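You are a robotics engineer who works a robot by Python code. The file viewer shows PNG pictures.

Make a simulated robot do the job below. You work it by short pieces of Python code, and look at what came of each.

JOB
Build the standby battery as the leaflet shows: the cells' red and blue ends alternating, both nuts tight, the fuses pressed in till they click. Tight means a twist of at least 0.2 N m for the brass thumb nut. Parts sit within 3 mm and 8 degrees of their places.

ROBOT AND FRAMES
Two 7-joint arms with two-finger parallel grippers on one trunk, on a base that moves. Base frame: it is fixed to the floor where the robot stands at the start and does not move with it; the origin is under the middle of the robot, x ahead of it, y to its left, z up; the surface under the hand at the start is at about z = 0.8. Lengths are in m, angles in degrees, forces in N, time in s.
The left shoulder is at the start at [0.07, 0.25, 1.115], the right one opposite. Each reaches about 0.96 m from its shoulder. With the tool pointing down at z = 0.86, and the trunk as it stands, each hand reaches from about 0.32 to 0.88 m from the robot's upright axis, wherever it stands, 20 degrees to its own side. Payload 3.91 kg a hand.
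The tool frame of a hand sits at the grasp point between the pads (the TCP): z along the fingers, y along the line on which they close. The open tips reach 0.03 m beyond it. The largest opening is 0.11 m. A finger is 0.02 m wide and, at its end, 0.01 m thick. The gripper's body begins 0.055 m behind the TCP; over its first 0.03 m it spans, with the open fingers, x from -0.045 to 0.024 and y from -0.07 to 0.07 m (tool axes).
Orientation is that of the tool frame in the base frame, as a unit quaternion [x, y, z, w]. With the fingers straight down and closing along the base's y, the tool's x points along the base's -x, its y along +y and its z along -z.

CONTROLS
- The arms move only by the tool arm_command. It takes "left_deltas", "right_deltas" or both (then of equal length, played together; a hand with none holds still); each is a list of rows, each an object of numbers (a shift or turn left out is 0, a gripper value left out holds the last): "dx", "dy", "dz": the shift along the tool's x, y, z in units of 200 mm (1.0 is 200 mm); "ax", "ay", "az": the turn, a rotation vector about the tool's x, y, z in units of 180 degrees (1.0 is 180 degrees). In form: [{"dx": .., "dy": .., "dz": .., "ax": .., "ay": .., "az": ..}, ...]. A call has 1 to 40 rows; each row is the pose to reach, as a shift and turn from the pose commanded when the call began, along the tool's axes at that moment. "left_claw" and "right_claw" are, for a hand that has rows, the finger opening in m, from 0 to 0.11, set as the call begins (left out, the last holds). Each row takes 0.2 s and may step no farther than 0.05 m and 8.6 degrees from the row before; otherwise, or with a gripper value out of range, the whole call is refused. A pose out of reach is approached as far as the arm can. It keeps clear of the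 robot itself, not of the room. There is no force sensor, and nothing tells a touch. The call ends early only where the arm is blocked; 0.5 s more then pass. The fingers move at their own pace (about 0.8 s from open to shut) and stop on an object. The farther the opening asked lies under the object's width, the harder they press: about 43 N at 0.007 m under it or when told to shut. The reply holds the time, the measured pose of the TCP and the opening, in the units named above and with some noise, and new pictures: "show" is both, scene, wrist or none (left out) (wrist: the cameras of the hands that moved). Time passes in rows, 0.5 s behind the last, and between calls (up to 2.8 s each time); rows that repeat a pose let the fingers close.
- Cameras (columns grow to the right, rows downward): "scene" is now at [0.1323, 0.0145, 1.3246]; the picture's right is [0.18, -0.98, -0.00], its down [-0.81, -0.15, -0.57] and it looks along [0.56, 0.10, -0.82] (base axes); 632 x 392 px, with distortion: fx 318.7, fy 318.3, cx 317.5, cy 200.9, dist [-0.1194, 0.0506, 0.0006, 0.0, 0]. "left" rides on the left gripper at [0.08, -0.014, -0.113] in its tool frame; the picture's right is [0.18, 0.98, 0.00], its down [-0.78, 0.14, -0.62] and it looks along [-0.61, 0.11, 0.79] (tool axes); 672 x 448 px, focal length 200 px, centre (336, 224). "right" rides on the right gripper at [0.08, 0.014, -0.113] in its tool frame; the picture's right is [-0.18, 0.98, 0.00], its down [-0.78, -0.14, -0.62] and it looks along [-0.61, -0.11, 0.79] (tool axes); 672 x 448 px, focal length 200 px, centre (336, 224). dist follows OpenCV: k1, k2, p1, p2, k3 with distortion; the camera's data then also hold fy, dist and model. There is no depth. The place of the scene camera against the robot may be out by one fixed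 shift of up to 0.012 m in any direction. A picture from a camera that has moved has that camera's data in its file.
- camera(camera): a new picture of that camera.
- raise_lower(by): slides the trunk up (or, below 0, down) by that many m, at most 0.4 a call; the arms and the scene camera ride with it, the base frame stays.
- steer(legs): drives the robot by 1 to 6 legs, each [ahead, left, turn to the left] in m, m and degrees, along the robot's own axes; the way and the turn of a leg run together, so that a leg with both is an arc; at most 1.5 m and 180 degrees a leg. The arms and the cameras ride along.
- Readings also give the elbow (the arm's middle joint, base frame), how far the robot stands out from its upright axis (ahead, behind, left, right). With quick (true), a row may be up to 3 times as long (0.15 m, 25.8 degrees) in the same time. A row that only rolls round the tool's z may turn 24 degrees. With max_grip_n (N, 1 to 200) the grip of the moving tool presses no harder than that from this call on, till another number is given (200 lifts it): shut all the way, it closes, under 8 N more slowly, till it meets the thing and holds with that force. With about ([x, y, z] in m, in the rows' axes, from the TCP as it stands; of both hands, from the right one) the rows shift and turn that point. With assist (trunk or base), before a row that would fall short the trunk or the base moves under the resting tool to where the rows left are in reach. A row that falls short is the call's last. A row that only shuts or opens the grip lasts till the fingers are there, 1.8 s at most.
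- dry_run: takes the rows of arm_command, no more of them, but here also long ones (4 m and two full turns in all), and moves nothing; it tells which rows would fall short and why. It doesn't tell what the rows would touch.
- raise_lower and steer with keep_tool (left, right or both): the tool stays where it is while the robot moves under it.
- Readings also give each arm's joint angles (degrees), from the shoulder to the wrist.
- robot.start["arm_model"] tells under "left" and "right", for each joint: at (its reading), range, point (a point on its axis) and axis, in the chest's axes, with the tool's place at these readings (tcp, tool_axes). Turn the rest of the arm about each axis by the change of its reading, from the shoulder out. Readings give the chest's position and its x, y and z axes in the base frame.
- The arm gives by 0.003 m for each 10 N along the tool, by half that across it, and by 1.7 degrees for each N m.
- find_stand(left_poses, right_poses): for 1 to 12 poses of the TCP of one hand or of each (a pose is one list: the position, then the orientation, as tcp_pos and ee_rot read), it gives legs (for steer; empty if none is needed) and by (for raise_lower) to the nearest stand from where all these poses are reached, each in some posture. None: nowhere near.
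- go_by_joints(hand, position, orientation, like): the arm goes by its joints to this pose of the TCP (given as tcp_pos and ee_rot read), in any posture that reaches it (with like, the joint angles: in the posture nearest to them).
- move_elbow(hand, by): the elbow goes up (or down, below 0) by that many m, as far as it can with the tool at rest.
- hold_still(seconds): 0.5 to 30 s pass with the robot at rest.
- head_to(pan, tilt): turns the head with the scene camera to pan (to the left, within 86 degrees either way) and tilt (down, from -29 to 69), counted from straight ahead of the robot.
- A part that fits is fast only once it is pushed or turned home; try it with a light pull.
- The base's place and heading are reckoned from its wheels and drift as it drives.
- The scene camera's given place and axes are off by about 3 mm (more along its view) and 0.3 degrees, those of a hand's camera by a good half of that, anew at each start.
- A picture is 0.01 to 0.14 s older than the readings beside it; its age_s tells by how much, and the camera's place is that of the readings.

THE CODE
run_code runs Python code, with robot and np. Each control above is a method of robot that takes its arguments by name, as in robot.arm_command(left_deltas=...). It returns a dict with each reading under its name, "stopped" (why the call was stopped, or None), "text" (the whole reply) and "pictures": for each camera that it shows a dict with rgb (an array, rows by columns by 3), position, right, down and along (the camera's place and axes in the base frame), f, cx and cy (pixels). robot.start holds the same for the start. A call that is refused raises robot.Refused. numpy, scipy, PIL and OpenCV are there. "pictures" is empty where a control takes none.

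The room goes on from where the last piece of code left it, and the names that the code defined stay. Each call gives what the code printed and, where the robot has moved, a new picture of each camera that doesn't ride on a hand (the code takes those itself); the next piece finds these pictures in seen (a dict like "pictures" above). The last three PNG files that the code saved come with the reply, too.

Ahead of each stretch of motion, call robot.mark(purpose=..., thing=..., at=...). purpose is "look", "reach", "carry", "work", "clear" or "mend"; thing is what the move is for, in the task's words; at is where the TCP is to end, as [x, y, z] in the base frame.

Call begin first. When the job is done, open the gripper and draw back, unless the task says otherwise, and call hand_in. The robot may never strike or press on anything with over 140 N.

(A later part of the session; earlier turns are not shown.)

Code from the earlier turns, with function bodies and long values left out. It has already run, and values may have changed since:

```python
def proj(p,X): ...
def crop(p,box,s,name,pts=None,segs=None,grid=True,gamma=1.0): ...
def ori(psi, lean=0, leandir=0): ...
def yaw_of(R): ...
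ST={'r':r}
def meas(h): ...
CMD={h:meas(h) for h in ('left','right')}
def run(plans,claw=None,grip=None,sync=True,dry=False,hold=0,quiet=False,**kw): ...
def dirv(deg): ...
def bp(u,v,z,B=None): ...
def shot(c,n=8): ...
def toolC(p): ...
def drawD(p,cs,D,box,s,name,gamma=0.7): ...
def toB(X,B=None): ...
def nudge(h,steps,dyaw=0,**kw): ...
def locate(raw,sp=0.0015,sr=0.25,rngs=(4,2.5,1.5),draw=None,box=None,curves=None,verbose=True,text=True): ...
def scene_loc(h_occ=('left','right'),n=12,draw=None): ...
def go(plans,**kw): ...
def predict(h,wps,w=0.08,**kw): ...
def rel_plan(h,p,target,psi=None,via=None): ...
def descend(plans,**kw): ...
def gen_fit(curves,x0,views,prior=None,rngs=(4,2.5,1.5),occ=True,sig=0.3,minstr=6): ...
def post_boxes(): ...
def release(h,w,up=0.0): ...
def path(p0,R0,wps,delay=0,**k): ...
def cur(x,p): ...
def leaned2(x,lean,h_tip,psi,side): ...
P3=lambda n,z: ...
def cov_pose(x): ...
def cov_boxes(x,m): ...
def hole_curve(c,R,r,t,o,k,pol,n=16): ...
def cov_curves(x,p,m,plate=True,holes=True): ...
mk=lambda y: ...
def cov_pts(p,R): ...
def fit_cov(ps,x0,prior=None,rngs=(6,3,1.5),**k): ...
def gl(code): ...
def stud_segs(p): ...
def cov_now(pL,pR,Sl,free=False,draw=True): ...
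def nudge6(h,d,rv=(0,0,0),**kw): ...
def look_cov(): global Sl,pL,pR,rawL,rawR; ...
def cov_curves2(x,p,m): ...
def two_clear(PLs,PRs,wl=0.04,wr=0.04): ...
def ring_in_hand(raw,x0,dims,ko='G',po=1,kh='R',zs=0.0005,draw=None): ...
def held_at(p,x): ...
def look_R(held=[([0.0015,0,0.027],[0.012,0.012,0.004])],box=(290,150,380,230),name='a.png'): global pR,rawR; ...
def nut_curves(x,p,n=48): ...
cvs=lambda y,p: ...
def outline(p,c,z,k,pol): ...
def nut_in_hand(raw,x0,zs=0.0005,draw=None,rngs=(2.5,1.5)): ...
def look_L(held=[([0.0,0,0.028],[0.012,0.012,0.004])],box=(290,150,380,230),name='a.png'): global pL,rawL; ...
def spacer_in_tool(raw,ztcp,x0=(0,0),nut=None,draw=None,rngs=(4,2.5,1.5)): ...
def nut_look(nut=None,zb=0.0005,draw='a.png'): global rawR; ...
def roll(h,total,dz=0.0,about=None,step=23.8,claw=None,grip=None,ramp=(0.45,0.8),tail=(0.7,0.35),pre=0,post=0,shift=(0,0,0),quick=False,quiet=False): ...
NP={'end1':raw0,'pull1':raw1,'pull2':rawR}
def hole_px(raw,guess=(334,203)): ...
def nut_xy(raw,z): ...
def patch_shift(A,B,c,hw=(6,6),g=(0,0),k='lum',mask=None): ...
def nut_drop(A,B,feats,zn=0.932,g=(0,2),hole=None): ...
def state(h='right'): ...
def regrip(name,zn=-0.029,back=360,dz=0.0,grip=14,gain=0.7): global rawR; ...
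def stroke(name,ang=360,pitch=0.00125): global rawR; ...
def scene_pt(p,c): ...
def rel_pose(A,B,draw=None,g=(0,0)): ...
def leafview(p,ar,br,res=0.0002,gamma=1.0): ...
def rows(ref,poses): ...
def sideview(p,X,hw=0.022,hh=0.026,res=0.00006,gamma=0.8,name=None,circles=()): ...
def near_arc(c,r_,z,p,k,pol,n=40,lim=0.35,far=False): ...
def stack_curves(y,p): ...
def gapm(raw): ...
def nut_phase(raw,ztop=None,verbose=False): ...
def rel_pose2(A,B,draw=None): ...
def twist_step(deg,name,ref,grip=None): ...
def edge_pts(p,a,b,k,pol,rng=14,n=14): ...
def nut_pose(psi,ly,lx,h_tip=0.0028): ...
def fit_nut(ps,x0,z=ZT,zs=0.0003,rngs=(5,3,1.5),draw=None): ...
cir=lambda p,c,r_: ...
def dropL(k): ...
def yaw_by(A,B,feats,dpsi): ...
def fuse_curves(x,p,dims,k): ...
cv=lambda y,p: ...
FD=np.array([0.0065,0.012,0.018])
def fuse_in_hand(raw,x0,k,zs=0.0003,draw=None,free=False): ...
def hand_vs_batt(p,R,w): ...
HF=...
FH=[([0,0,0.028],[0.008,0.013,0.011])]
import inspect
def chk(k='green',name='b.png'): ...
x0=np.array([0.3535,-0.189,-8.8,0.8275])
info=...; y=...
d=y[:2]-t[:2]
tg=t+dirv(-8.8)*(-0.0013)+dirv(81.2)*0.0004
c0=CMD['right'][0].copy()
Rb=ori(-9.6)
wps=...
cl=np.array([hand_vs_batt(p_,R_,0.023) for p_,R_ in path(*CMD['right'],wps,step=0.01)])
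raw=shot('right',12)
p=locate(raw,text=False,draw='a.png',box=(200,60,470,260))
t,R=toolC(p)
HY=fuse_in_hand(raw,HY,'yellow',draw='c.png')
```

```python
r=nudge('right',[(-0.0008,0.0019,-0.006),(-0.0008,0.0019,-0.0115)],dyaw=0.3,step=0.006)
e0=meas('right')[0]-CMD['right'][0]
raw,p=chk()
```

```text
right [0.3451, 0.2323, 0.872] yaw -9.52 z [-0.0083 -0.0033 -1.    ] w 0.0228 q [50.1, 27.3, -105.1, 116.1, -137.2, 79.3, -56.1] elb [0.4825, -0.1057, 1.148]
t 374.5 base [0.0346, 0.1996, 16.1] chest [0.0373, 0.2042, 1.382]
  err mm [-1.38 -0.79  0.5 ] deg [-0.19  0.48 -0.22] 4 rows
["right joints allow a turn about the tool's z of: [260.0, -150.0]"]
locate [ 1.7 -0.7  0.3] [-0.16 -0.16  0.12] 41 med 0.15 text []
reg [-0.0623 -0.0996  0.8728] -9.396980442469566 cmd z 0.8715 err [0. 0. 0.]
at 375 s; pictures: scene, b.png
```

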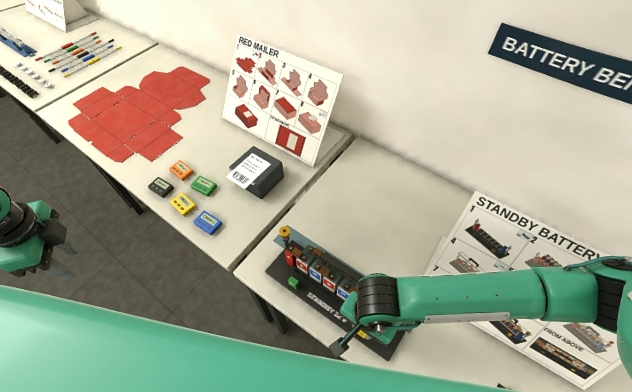

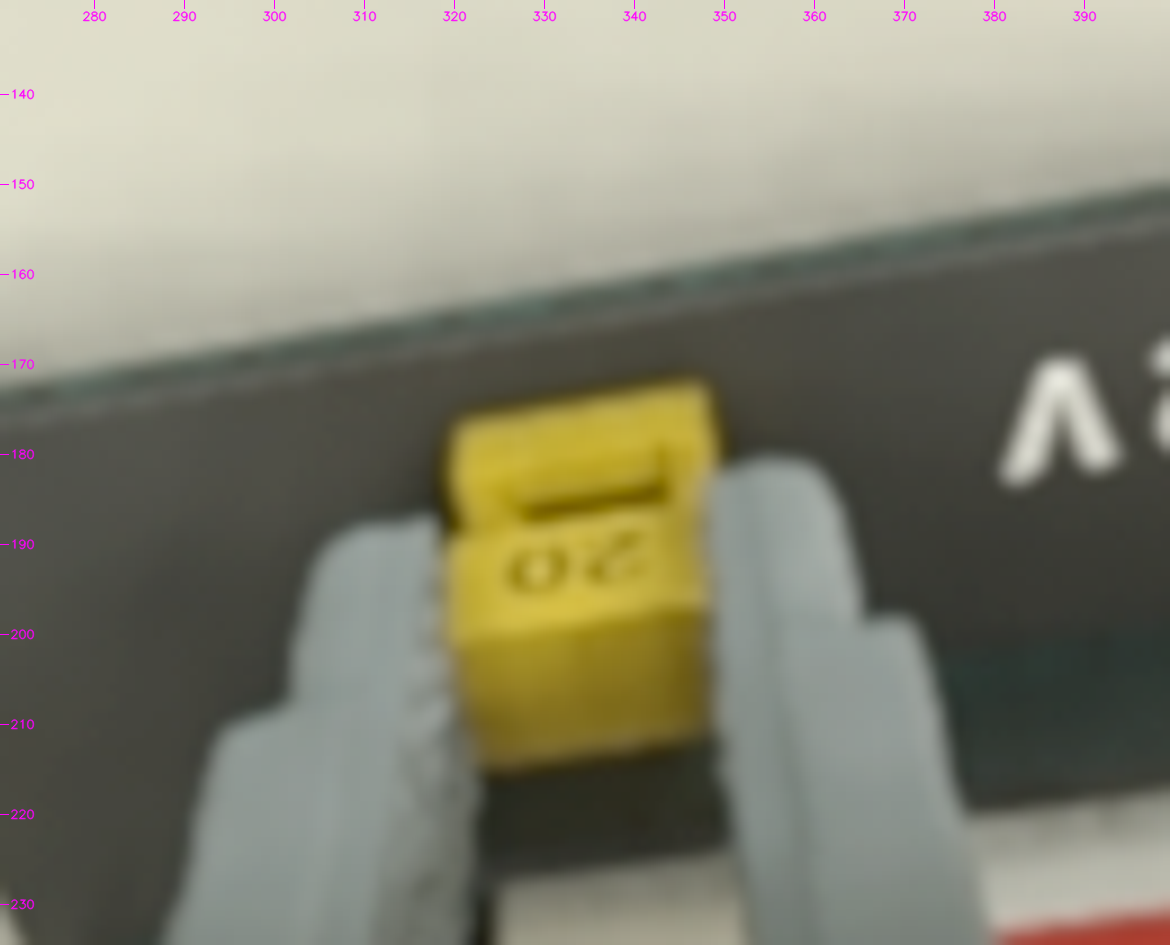

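```python
robot.mark(purpose='work',thing='yellow fuse',at=[float(v) for v in bp(-0.062,-0.0995,0.859)])
r=nudge('right',[(0,0.0007,-0.001),(0,0.0007,-0.011)],step=0.003)
raw,p=chk(name='a.png');zr=toolC(p)[0][2]
if zr<0.8675:
    r=nudge('right',[(0,0,-0.0145)],step=0.0025)
    raw,p=chk()
```

```text
right [0.3448, 0.2338, 0.8635] yaw -9.64 z [-0.002   0.0002 -1.    ] w 0.0228 q [49.6, 27.0, -105.5, 115.0, -138.1, 78.7, -56.1] elb [0.4775, -0.1053, 1.1387]
t 375.8 base [0.0346, 0.1996, 16.1] chest [0.0373, 0.2039, 1.3822]
  err mm [-1.79  0.02  3.  ] deg [ 0.01  0.11 -0.34] 6 rows
["right joints allow a turn about the tool's z of: [260.0, -150.0]"]
locate [ 2.3 -0.4 -0.4] [-0.24 -0.02 -0.06] 34 med 0.11 text []
reg [-0.0622 -0.099   0.8651] -9.51910942935816 cmd z 0.8605 err [-0.4  0.8  2.5]
right [0.3453, 0.2327, 0.8583] yaw -9.52 z [-0.0022 -0.0018 -1.    ] w 0.0228 q [49.3, 26.7, -105.6, 113.9, -138.0, 78.1, -56.6] elb [0.4783, -0.0984, 1.1378]
t 377.6 base [0.0346, 0.1996, 16.1] chest [0.037, 0.203, 1.3814]
  err mm [-1.29 -1.08 12.3 ] deg [-0.1   0.12 -0.22] 8 rows
["right joints allow a turn about the tool's z of: [260.0, -150.0]"]
locate [ 2.1 -0.4  0. ] [-0.32 -0.01  0.03] 27 med 0.16 text []
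reg [-0.0619 -0.0985  0.8597] -9.39802570098646 cmd z 0.8460000000000001 err [ 0.1 -0.3 11.8]
at 378 s; pictures: scene, a.png, b.png
```

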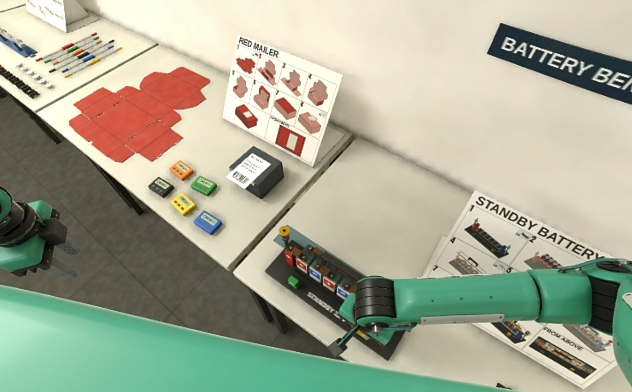

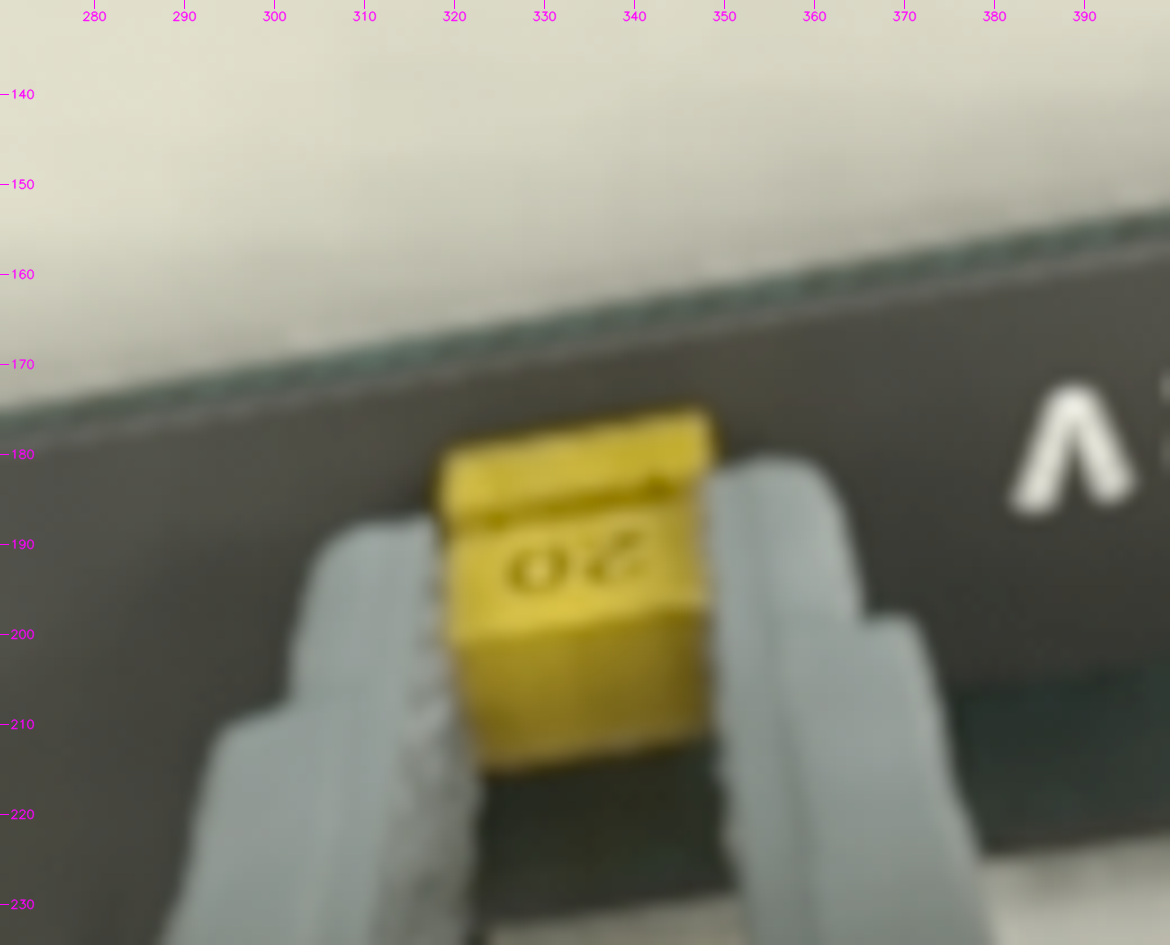

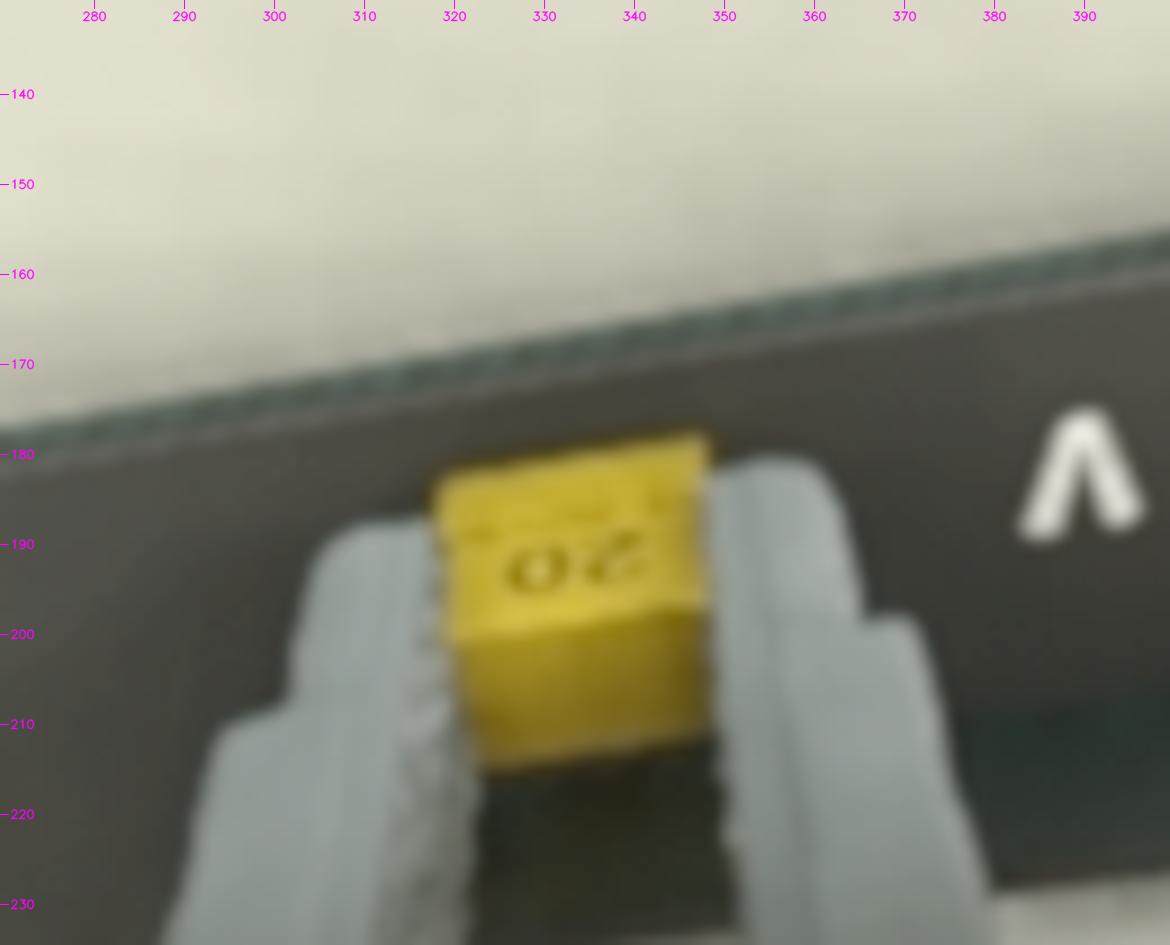

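```python
pC=raw
r=nudge('right',[(0,0,0.012+0.0022)],step=0.004)
raw,p=chk()
for c in [(389,182),(333,192),(300,176),(333,180)]:
    print(c,patch_shift(pC,raw,c))
```

```text
right [0.3454, 0.2326, 0.8584] yaw -9.52 z [-0.0042 -0.0017 -1.    ] w 0.0228 q [49.3, 26.9, -105.6, 114.3, -138.1, 78.1, -56.5] elb [0.4768, -0.1022, 1.1397]
t 378.8 base [0.0346, 0.1997, 16.1] chest [0.0374, 0.2044, 1.382]
  err mm [-1.19 -1.18 -1.8 ] deg [-0.1   0.24 -0.22] 5 rows
["right joints allow a turn about the tool's z of: [260.0, -150.0]"]
locate [ 1.7 -0.4 -0.8] [-0.18 -0.14  0.32] 26 med 0.23 text []
reg [-0.0612 -0.0992  0.8591] -9.260938335380848 cmd z 0.8602000000000001 err [ 0.2 -0.4 -2.3]
(389, 182) (array([-0.0308, -0.082 ]), 0.04670121259485122)
(333, 192) (array([0.0191, 0.0165]), 0.11865655136537916)
(300, 176) (array([ 0.1264, -0.0391]), 0.023877883630070287)
(333, 180) (array([-0.6024,  0.0516]), 0.028049446285940968)
at 379 s; pictures: scene, b.png
```

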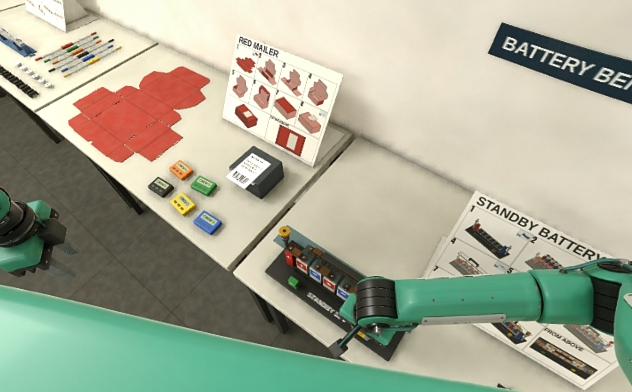

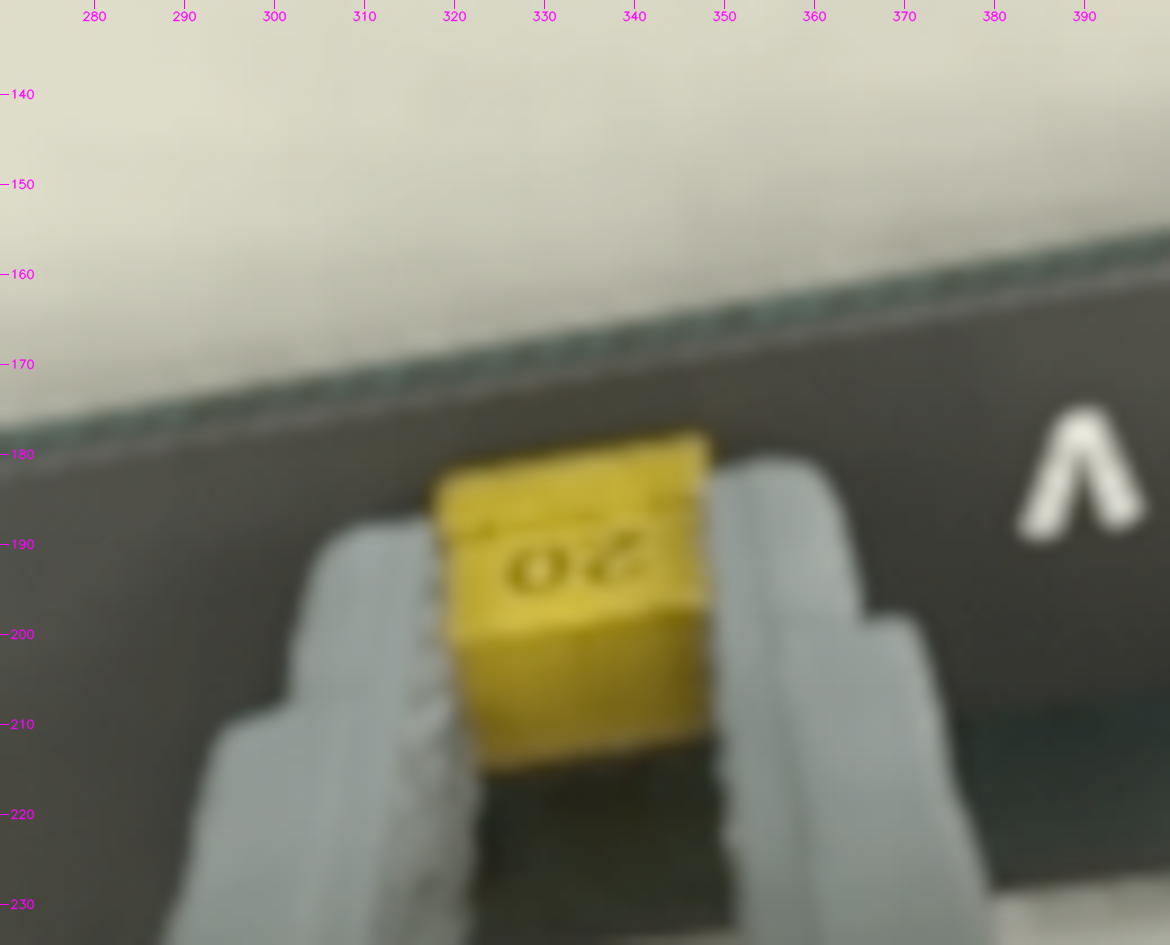

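```python
wps=[(bp(-0.064,-0.0995,0.885),None),(bp(-0.085,-0.13,0.94),None),(bp(-0.085,-0.27,1.0),None)]
cl=np.array([hand_vs_batt(p_,R_,0.08) for p_,R_ in path(*CMD['right'],wps,step=0.01)]);print(cl.min(0))
predict('right',wps,0.08,step=0.04)
run({'right':wps},step=0.04,dry=True)
assert cl.min()>5
```

```text
[ 15.  20.  27. 198.  25.]
[0.345 0.232 0.878] [  51.   27. -105.  117. -137.   80.  -56.] 0 [ 0.48 -0.1   1.15] arm 106 hand (173, 516)
[0.334 0.22  0.91 ] [  52.   29. -104.  123. -136.   83.  -54.] 0 [ 0.49 -0.11  1.16] arm 106 hand (192, 526)
[0.321 0.201 0.937] [  53.   32. -104.  129. -136.   86.  -51.] 0 [ 0.49 -0.13  1.17] arm 109 hand (213, 535)
[0.314 0.171 0.955] [  53.   36. -105.  134. -136.   87.  -51.] 0 [ 0.49 -0.16  1.18] arm 116 hand (225, 537)
[0.308 0.138 0.969] [  54.   41. -106.  139. -138.   87.  -51.] 0 [ 0.48 -0.19  1.19] arm 128 hand (231, 537)
[0.303 0.105 0.984] [  54.   47. -107.  144. -139.   86.  -52.] 0 [ 0.47 -0.22  1.21] arm 145 hand (239, 537)
[0.298 0.079 0.995] [  51.   52. -104.  144. -138.   86.  -57.] 20 [ 0.45 -0.25  1.21] arm 158 hand (245, 537)
[0.296 0.068 1.   ] [  49.   54. -102.  144. -138.   86.  -60.] 28 [ 0.44 -0.27  1.22] arm 166 hand (248, 537)
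8 rows: right hand would fall short: row 6, 7, 8 (row 6: joint 4 at its end (1 is at the shoulder); short by 0.005 m and 0.0 degrees; the last pose is in reach with the trunk moved by 0.05 m; with assist the robot looks for a place from which the rows are in reach)
at 379 s; pictures: scene
```

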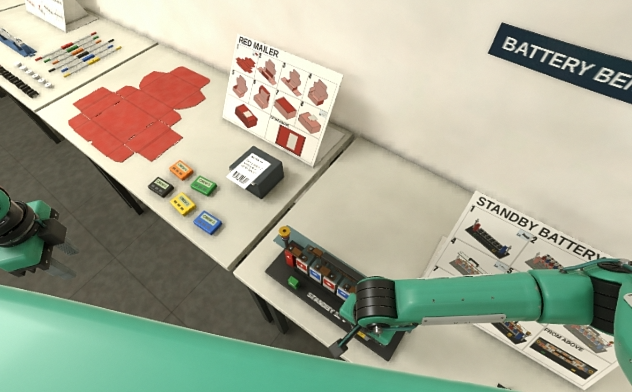

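```python
wps=[(bp(-0.064,-0.0995,0.885),None),(bp(-0.082,-0.13,0.93),None),(bp(-0.075,-0.22,0.945),None),(bp(-0.04,-0.32,0.95),None)]
cl=np.array([hand_vs_batt(p_,R_,0.06) for p_,R_ in path(*CMD['right'],wps,step=0.01)]);print(cl.min(0))
predict('right',wps,0.06,step=0.04)
assert cl.min()>10
ps=path(*meas('right'),wps,step=0.04)
txt=robot.dry_run(right_deltas=rows(meas('right'),ps))['text'];print(txt)
assert txt.startswith('every')
robot.mark(purpose='clear',thing='yellow fuse',at=[float(v) for v in wps[-1][0]])
r=release('right',0.06)
r=go({'right':wps},step=0.04)
s=shot('scene',12);crop(s,(255,210,430,370),6,'a.png',gamma=0.7)
rawF=shot('right',12);crop(rawF,(380,60,672,330),4,'b.png',gamma=0.8)
rl=shot('left',8);crop(rl,(0,0,672,448),2,'c.png')
```

```text
[ 15.  20.  27. 198.  25.]
[0.345 0.232 0.878] [  51.   27. -105.  117. -137.   80.  -56.] 0 [ 0.48 -0.1   1.15] arm 106 hand (173, 516)
[0.334 0.218 0.909] [  52.   29. -104.  123. -136.   83.  -54.] 0 [ 0.49 -0.11  1.16] arm 106 hand (192, 525)
[0.323 0.193 0.93 ] [  52.   33. -105.  129. -137.   85.  -52.] 0 [ 0.49 -0.14  1.17] arm 110 hand (208, 532)
[0.319 0.158 0.938] [  52.   38. -106.  133. -138.   84.  -53.] 0 [ 0.48 -0.17  1.18] arm 120 hand (210, 530)
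[0.317 0.122 0.943] [  53.   44. -108.  137. -141.   82.  -54.] 0 [ 0.47 -0.21  1.2 ] arm 135 hand (209, 526)
[0.32  0.087 0.946] [  53.   51. -109.  139. -142.   80.  -57.] 0 [ 0.45 -0.25  1.22] arm 157 hand (204, 517)
[0.326 0.052 0.948] [  54.   58. -111.  141. -144.   76.  -61.] 0 [ 0.43 -0.29  1.24] arm 187 hand (195, 506)
[0.33  0.023 0.949] [  54.   64. -112.  141. -144.   73.  -65.] 0 [ 0.41 -0.32  1.27] arm 218 hand (188, 496)
[0.333 0.011 0.95 ] [  54.   67. -112.  141. -144.   71.  -67.] 0 [ 0.4  -0.33  1.28] arm 232 hand (186, 492)
every row is in reach
["right joints allow a turn about the tool's z of: [260.0, -150.0]"]
right [0.3328, 0.0085, 0.9481] yaw -9.40 z [-0.006   0.0005 -1.    ] w 0.0597 q [53.4, 67.5, -111.8, 141.4, -144.8, 70.8, -67.7] elb [0.3996, -0.3324, 1.275]
t 381.8 base [0.0346, 0.1997, 16.1] chest [0.0365, 0.2026, 1.3824]
  err mm [ 0.29 -2.41 -1.9 ] deg [ 0.22 -0.13  0.11] 9 rows
["right joints allow a turn about the tool's z of: [250.0, -120.0]"]
at 382 s; pictures: scene, a.png, b.png, c.png
```

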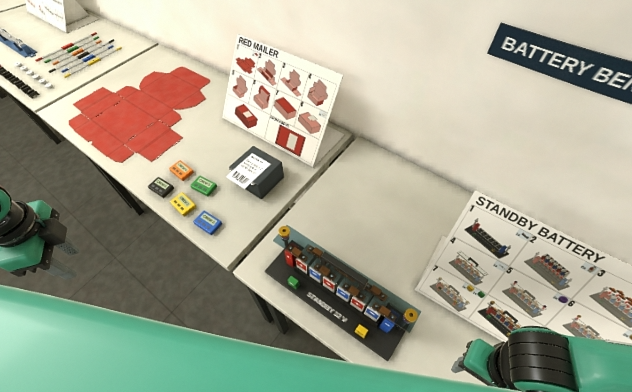

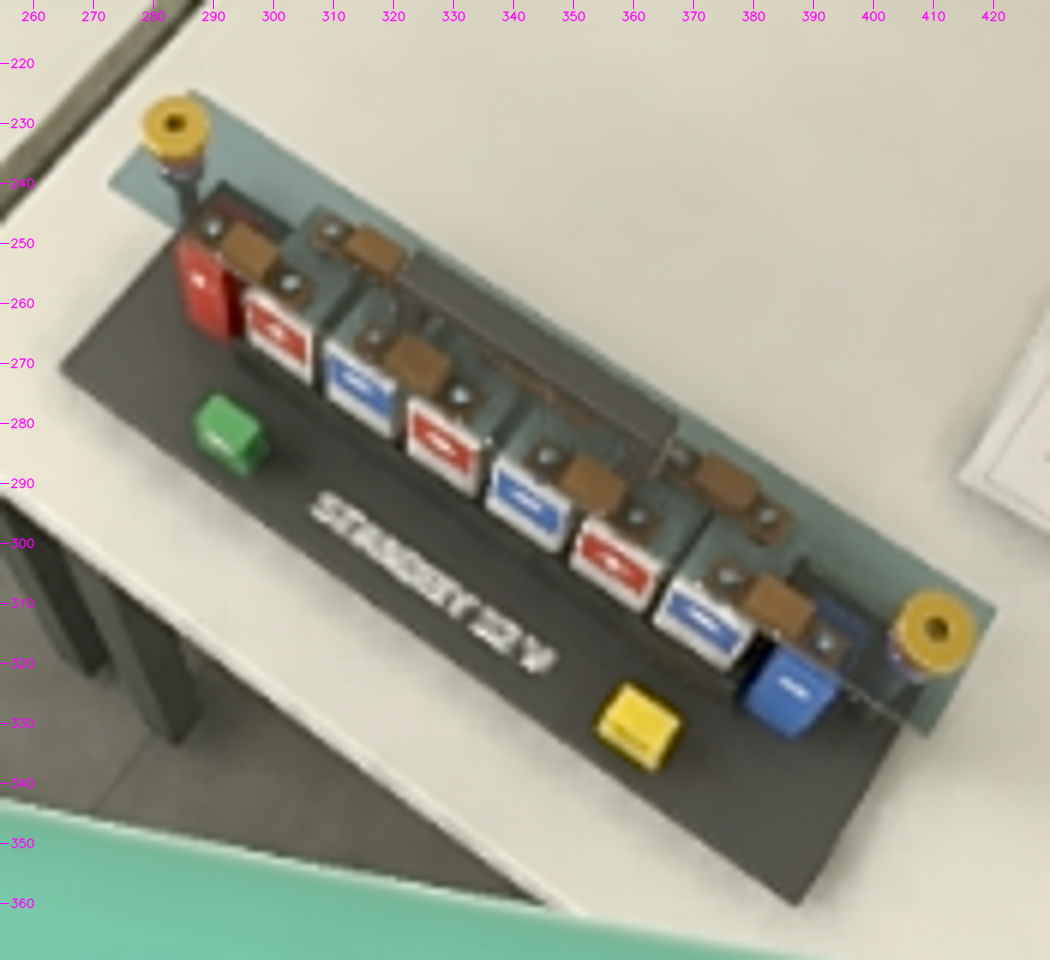

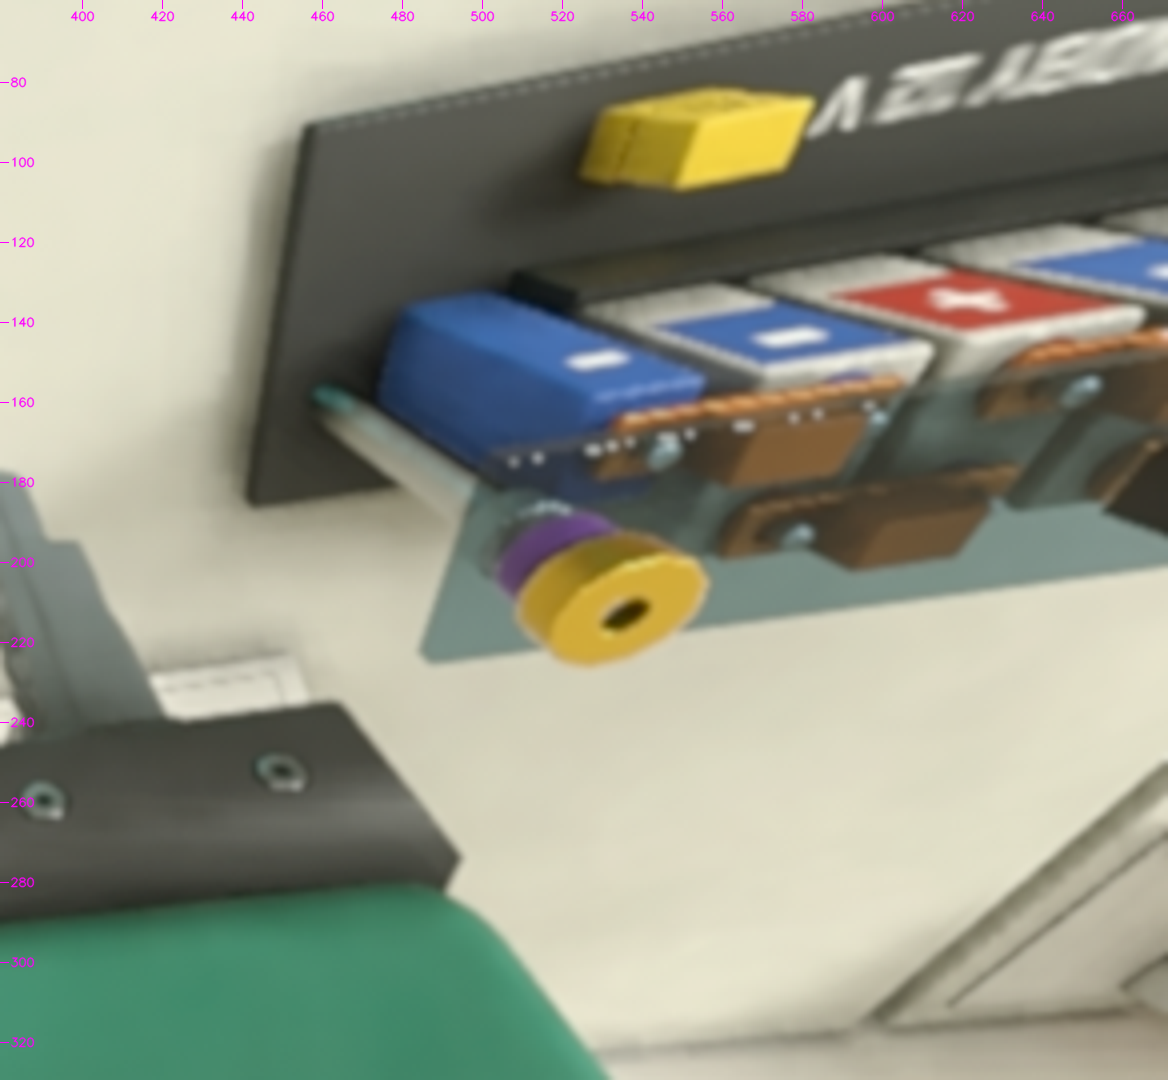

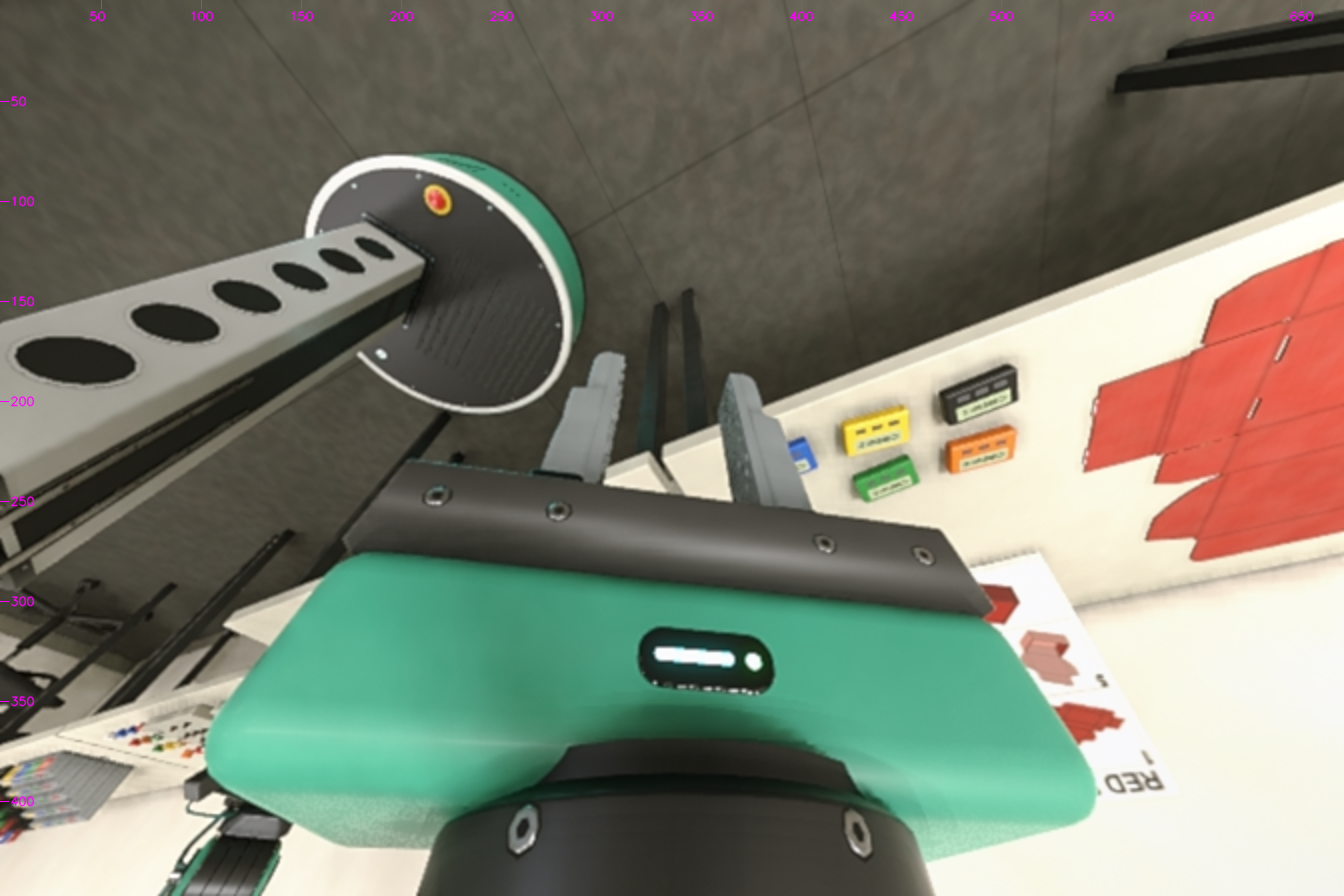

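```python
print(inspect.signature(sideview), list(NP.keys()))
pF=locate(rawF,text=True)
crop(pF,(490,175,570,235),14,'a.png',gamma=0.8,pts=[bp(0,-0.168,z) for z in (0.909,0.92,0.93)])
s=shot('scene',16)
crop(s,(440,195,632,340),6,'b.png',gamma=0.9)
for k,v in (('green',0.1),('yellow',-0.1)):
    try:
        x0=np.r_[bp(-0.06,v,0)[:2],-9.6,0.8405]
        sc=scene_loc(12) if k=='green' else sc
        y,info=gen_fit(lambda x,q:fuse_curves(x,q,FD,k)[:],x0,[sc],prior=lambda x:(x-x0)/[3e-3,3e-3,3,0.001],rngs=(3,2,1.5),minstr=3)
        print(k,toB([y[0],y[1],y[3]]),y[2],info['n'],info['med'])
    except Exception as e: print(k,e)
```

```text
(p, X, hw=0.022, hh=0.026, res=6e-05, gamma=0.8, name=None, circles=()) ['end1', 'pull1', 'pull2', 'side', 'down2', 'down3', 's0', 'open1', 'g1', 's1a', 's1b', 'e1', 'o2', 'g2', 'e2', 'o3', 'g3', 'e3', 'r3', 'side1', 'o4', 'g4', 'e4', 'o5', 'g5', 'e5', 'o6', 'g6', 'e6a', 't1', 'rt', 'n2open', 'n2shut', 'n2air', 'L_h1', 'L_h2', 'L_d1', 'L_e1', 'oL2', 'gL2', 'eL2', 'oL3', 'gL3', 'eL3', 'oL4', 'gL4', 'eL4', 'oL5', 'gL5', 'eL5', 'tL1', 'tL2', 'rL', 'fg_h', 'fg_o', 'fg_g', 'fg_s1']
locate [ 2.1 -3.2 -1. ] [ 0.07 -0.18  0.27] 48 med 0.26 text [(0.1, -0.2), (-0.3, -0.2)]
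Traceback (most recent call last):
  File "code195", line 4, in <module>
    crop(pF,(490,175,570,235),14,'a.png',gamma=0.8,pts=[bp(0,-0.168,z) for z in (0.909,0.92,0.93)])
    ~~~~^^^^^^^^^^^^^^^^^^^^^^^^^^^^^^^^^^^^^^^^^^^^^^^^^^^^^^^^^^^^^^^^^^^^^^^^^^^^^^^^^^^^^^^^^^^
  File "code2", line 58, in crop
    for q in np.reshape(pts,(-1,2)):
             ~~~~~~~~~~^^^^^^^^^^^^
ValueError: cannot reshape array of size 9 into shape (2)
at 382 s; pictures: none, as the robot has not moved
```

```python
crop(pF,(490,175,570,235),14,'a.png',gamma=0.8,pts=[proj(pF,bp(0,-0.168,z)) for z in (0.909,0.92,0.93)])
s=shot('scene',16)
crop(s,(440,195,632,340),6,'b.png',gamma=0.9)
sc=None
for k,v in (('green',0.1),('yellow',-0.1)):
    try:
        x0=np.r_[bp(-0.06,v,0)[:2],-9.6,0.8405]
        sc=sc or scene_loc(12)
        y,info=gen_fit(lambda x,q:fuse_curves(x,q,FD,k)[:],x0,[sc],prior=lambda x:(x-x0)/[3e-3,3e-3,3,0.001],rngs=(3,2,1.5),minstr=3)
        print(k,toB([y[0],y[1],y[3]]),y[2],info['n'],info['med'])
    except Exception as e: print(k,repr(e))
print(ST['r']['left_width'],ST['r']['right_width'])
```

```text
green TypeError("'int' object is not iterable")
yellow TypeError("'int' object is not iterable")
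0.0403 0.0597
at 382 s; pictures: a.png, b.png
```

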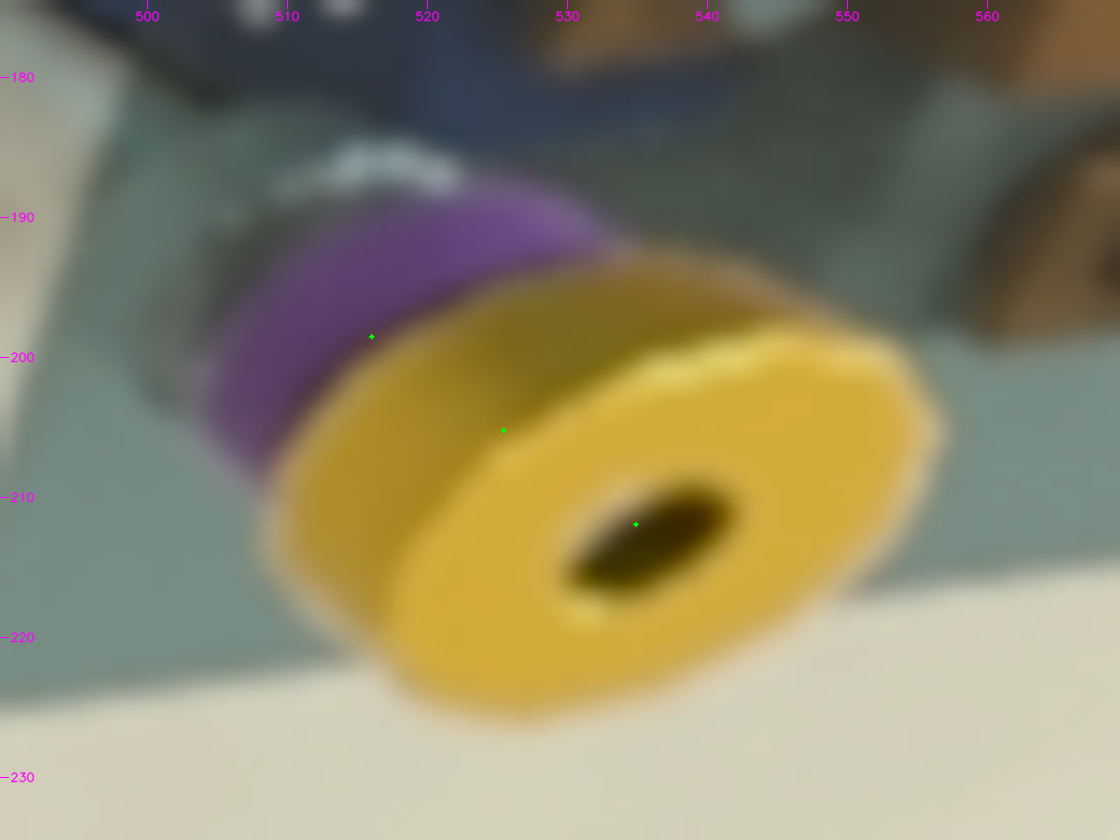

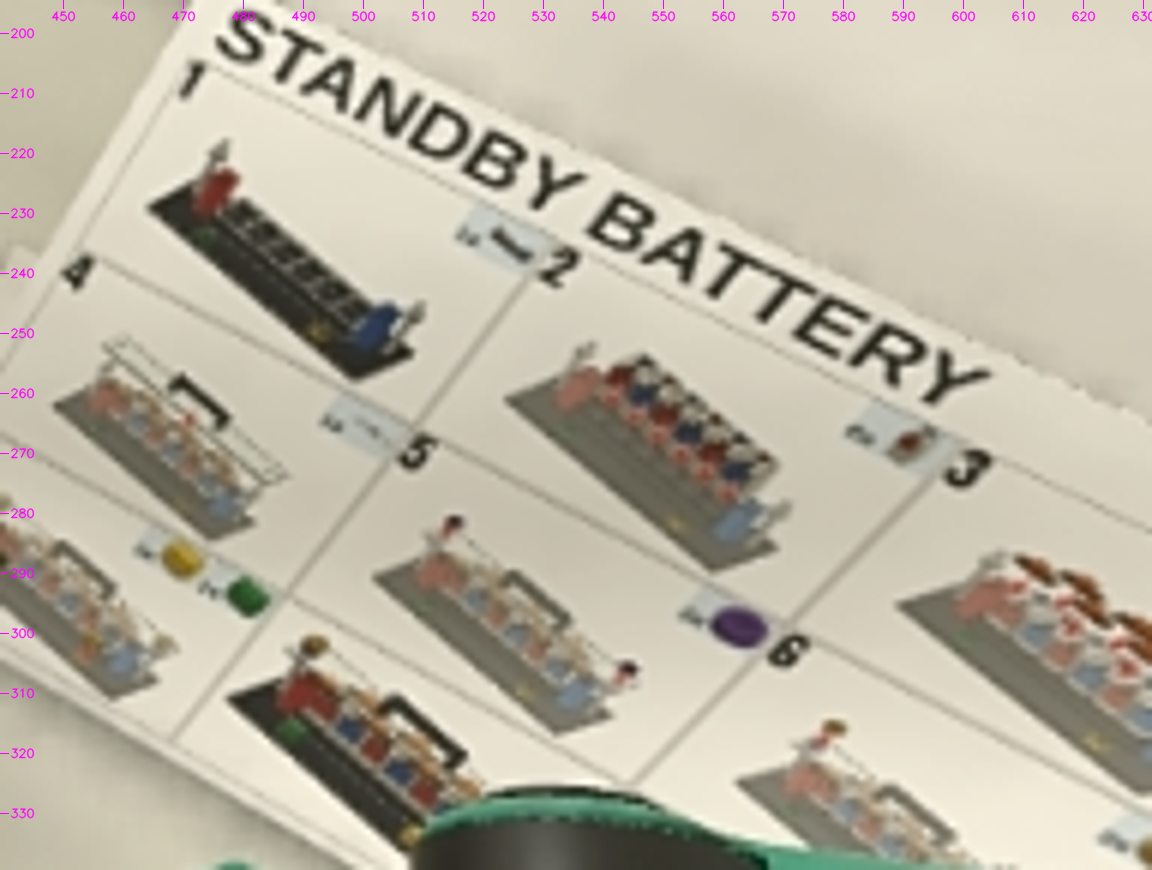

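```python
sc=scene_loc(n=12)
for k,v in (('green',0.1),('yellow',-0.1)):
    x0=np.r_[bp(-0.06,v,0)[:2],-9.6,0.8405]
    y,info=gen_fit(lambda x,q:fuse_curves(x,q,[0.007,0.012,0.028],k),x0,[sc],prior=lambda x:(x-x0)/[3e-3,3e-3,3,0.001],rngs=(3,2,1.5),minstr=3)
    print(k,toB(np.array([y[0],y[1],y[3]])),y[2],info['n'],info['med'])
```

```text
locate [ 0.9 -1.5 -4.2] [ 0.01 -0.06  0.25] 138 med 0.19 text [(0.1, 0.1), (-0.3, -0.1), (-0.1, 0.0), (0.1, 0.2)]
green [-0.0609  0.1001  0.8406] -10.501554250299149 30 0.18
yellow [-0.0602 -0.0991  0.8409] -10.582771722794439 34 0.2
at 382 s; pictures: none, as the robot has not moved
```

Request:
hand_in()

```text
Handed in.
```

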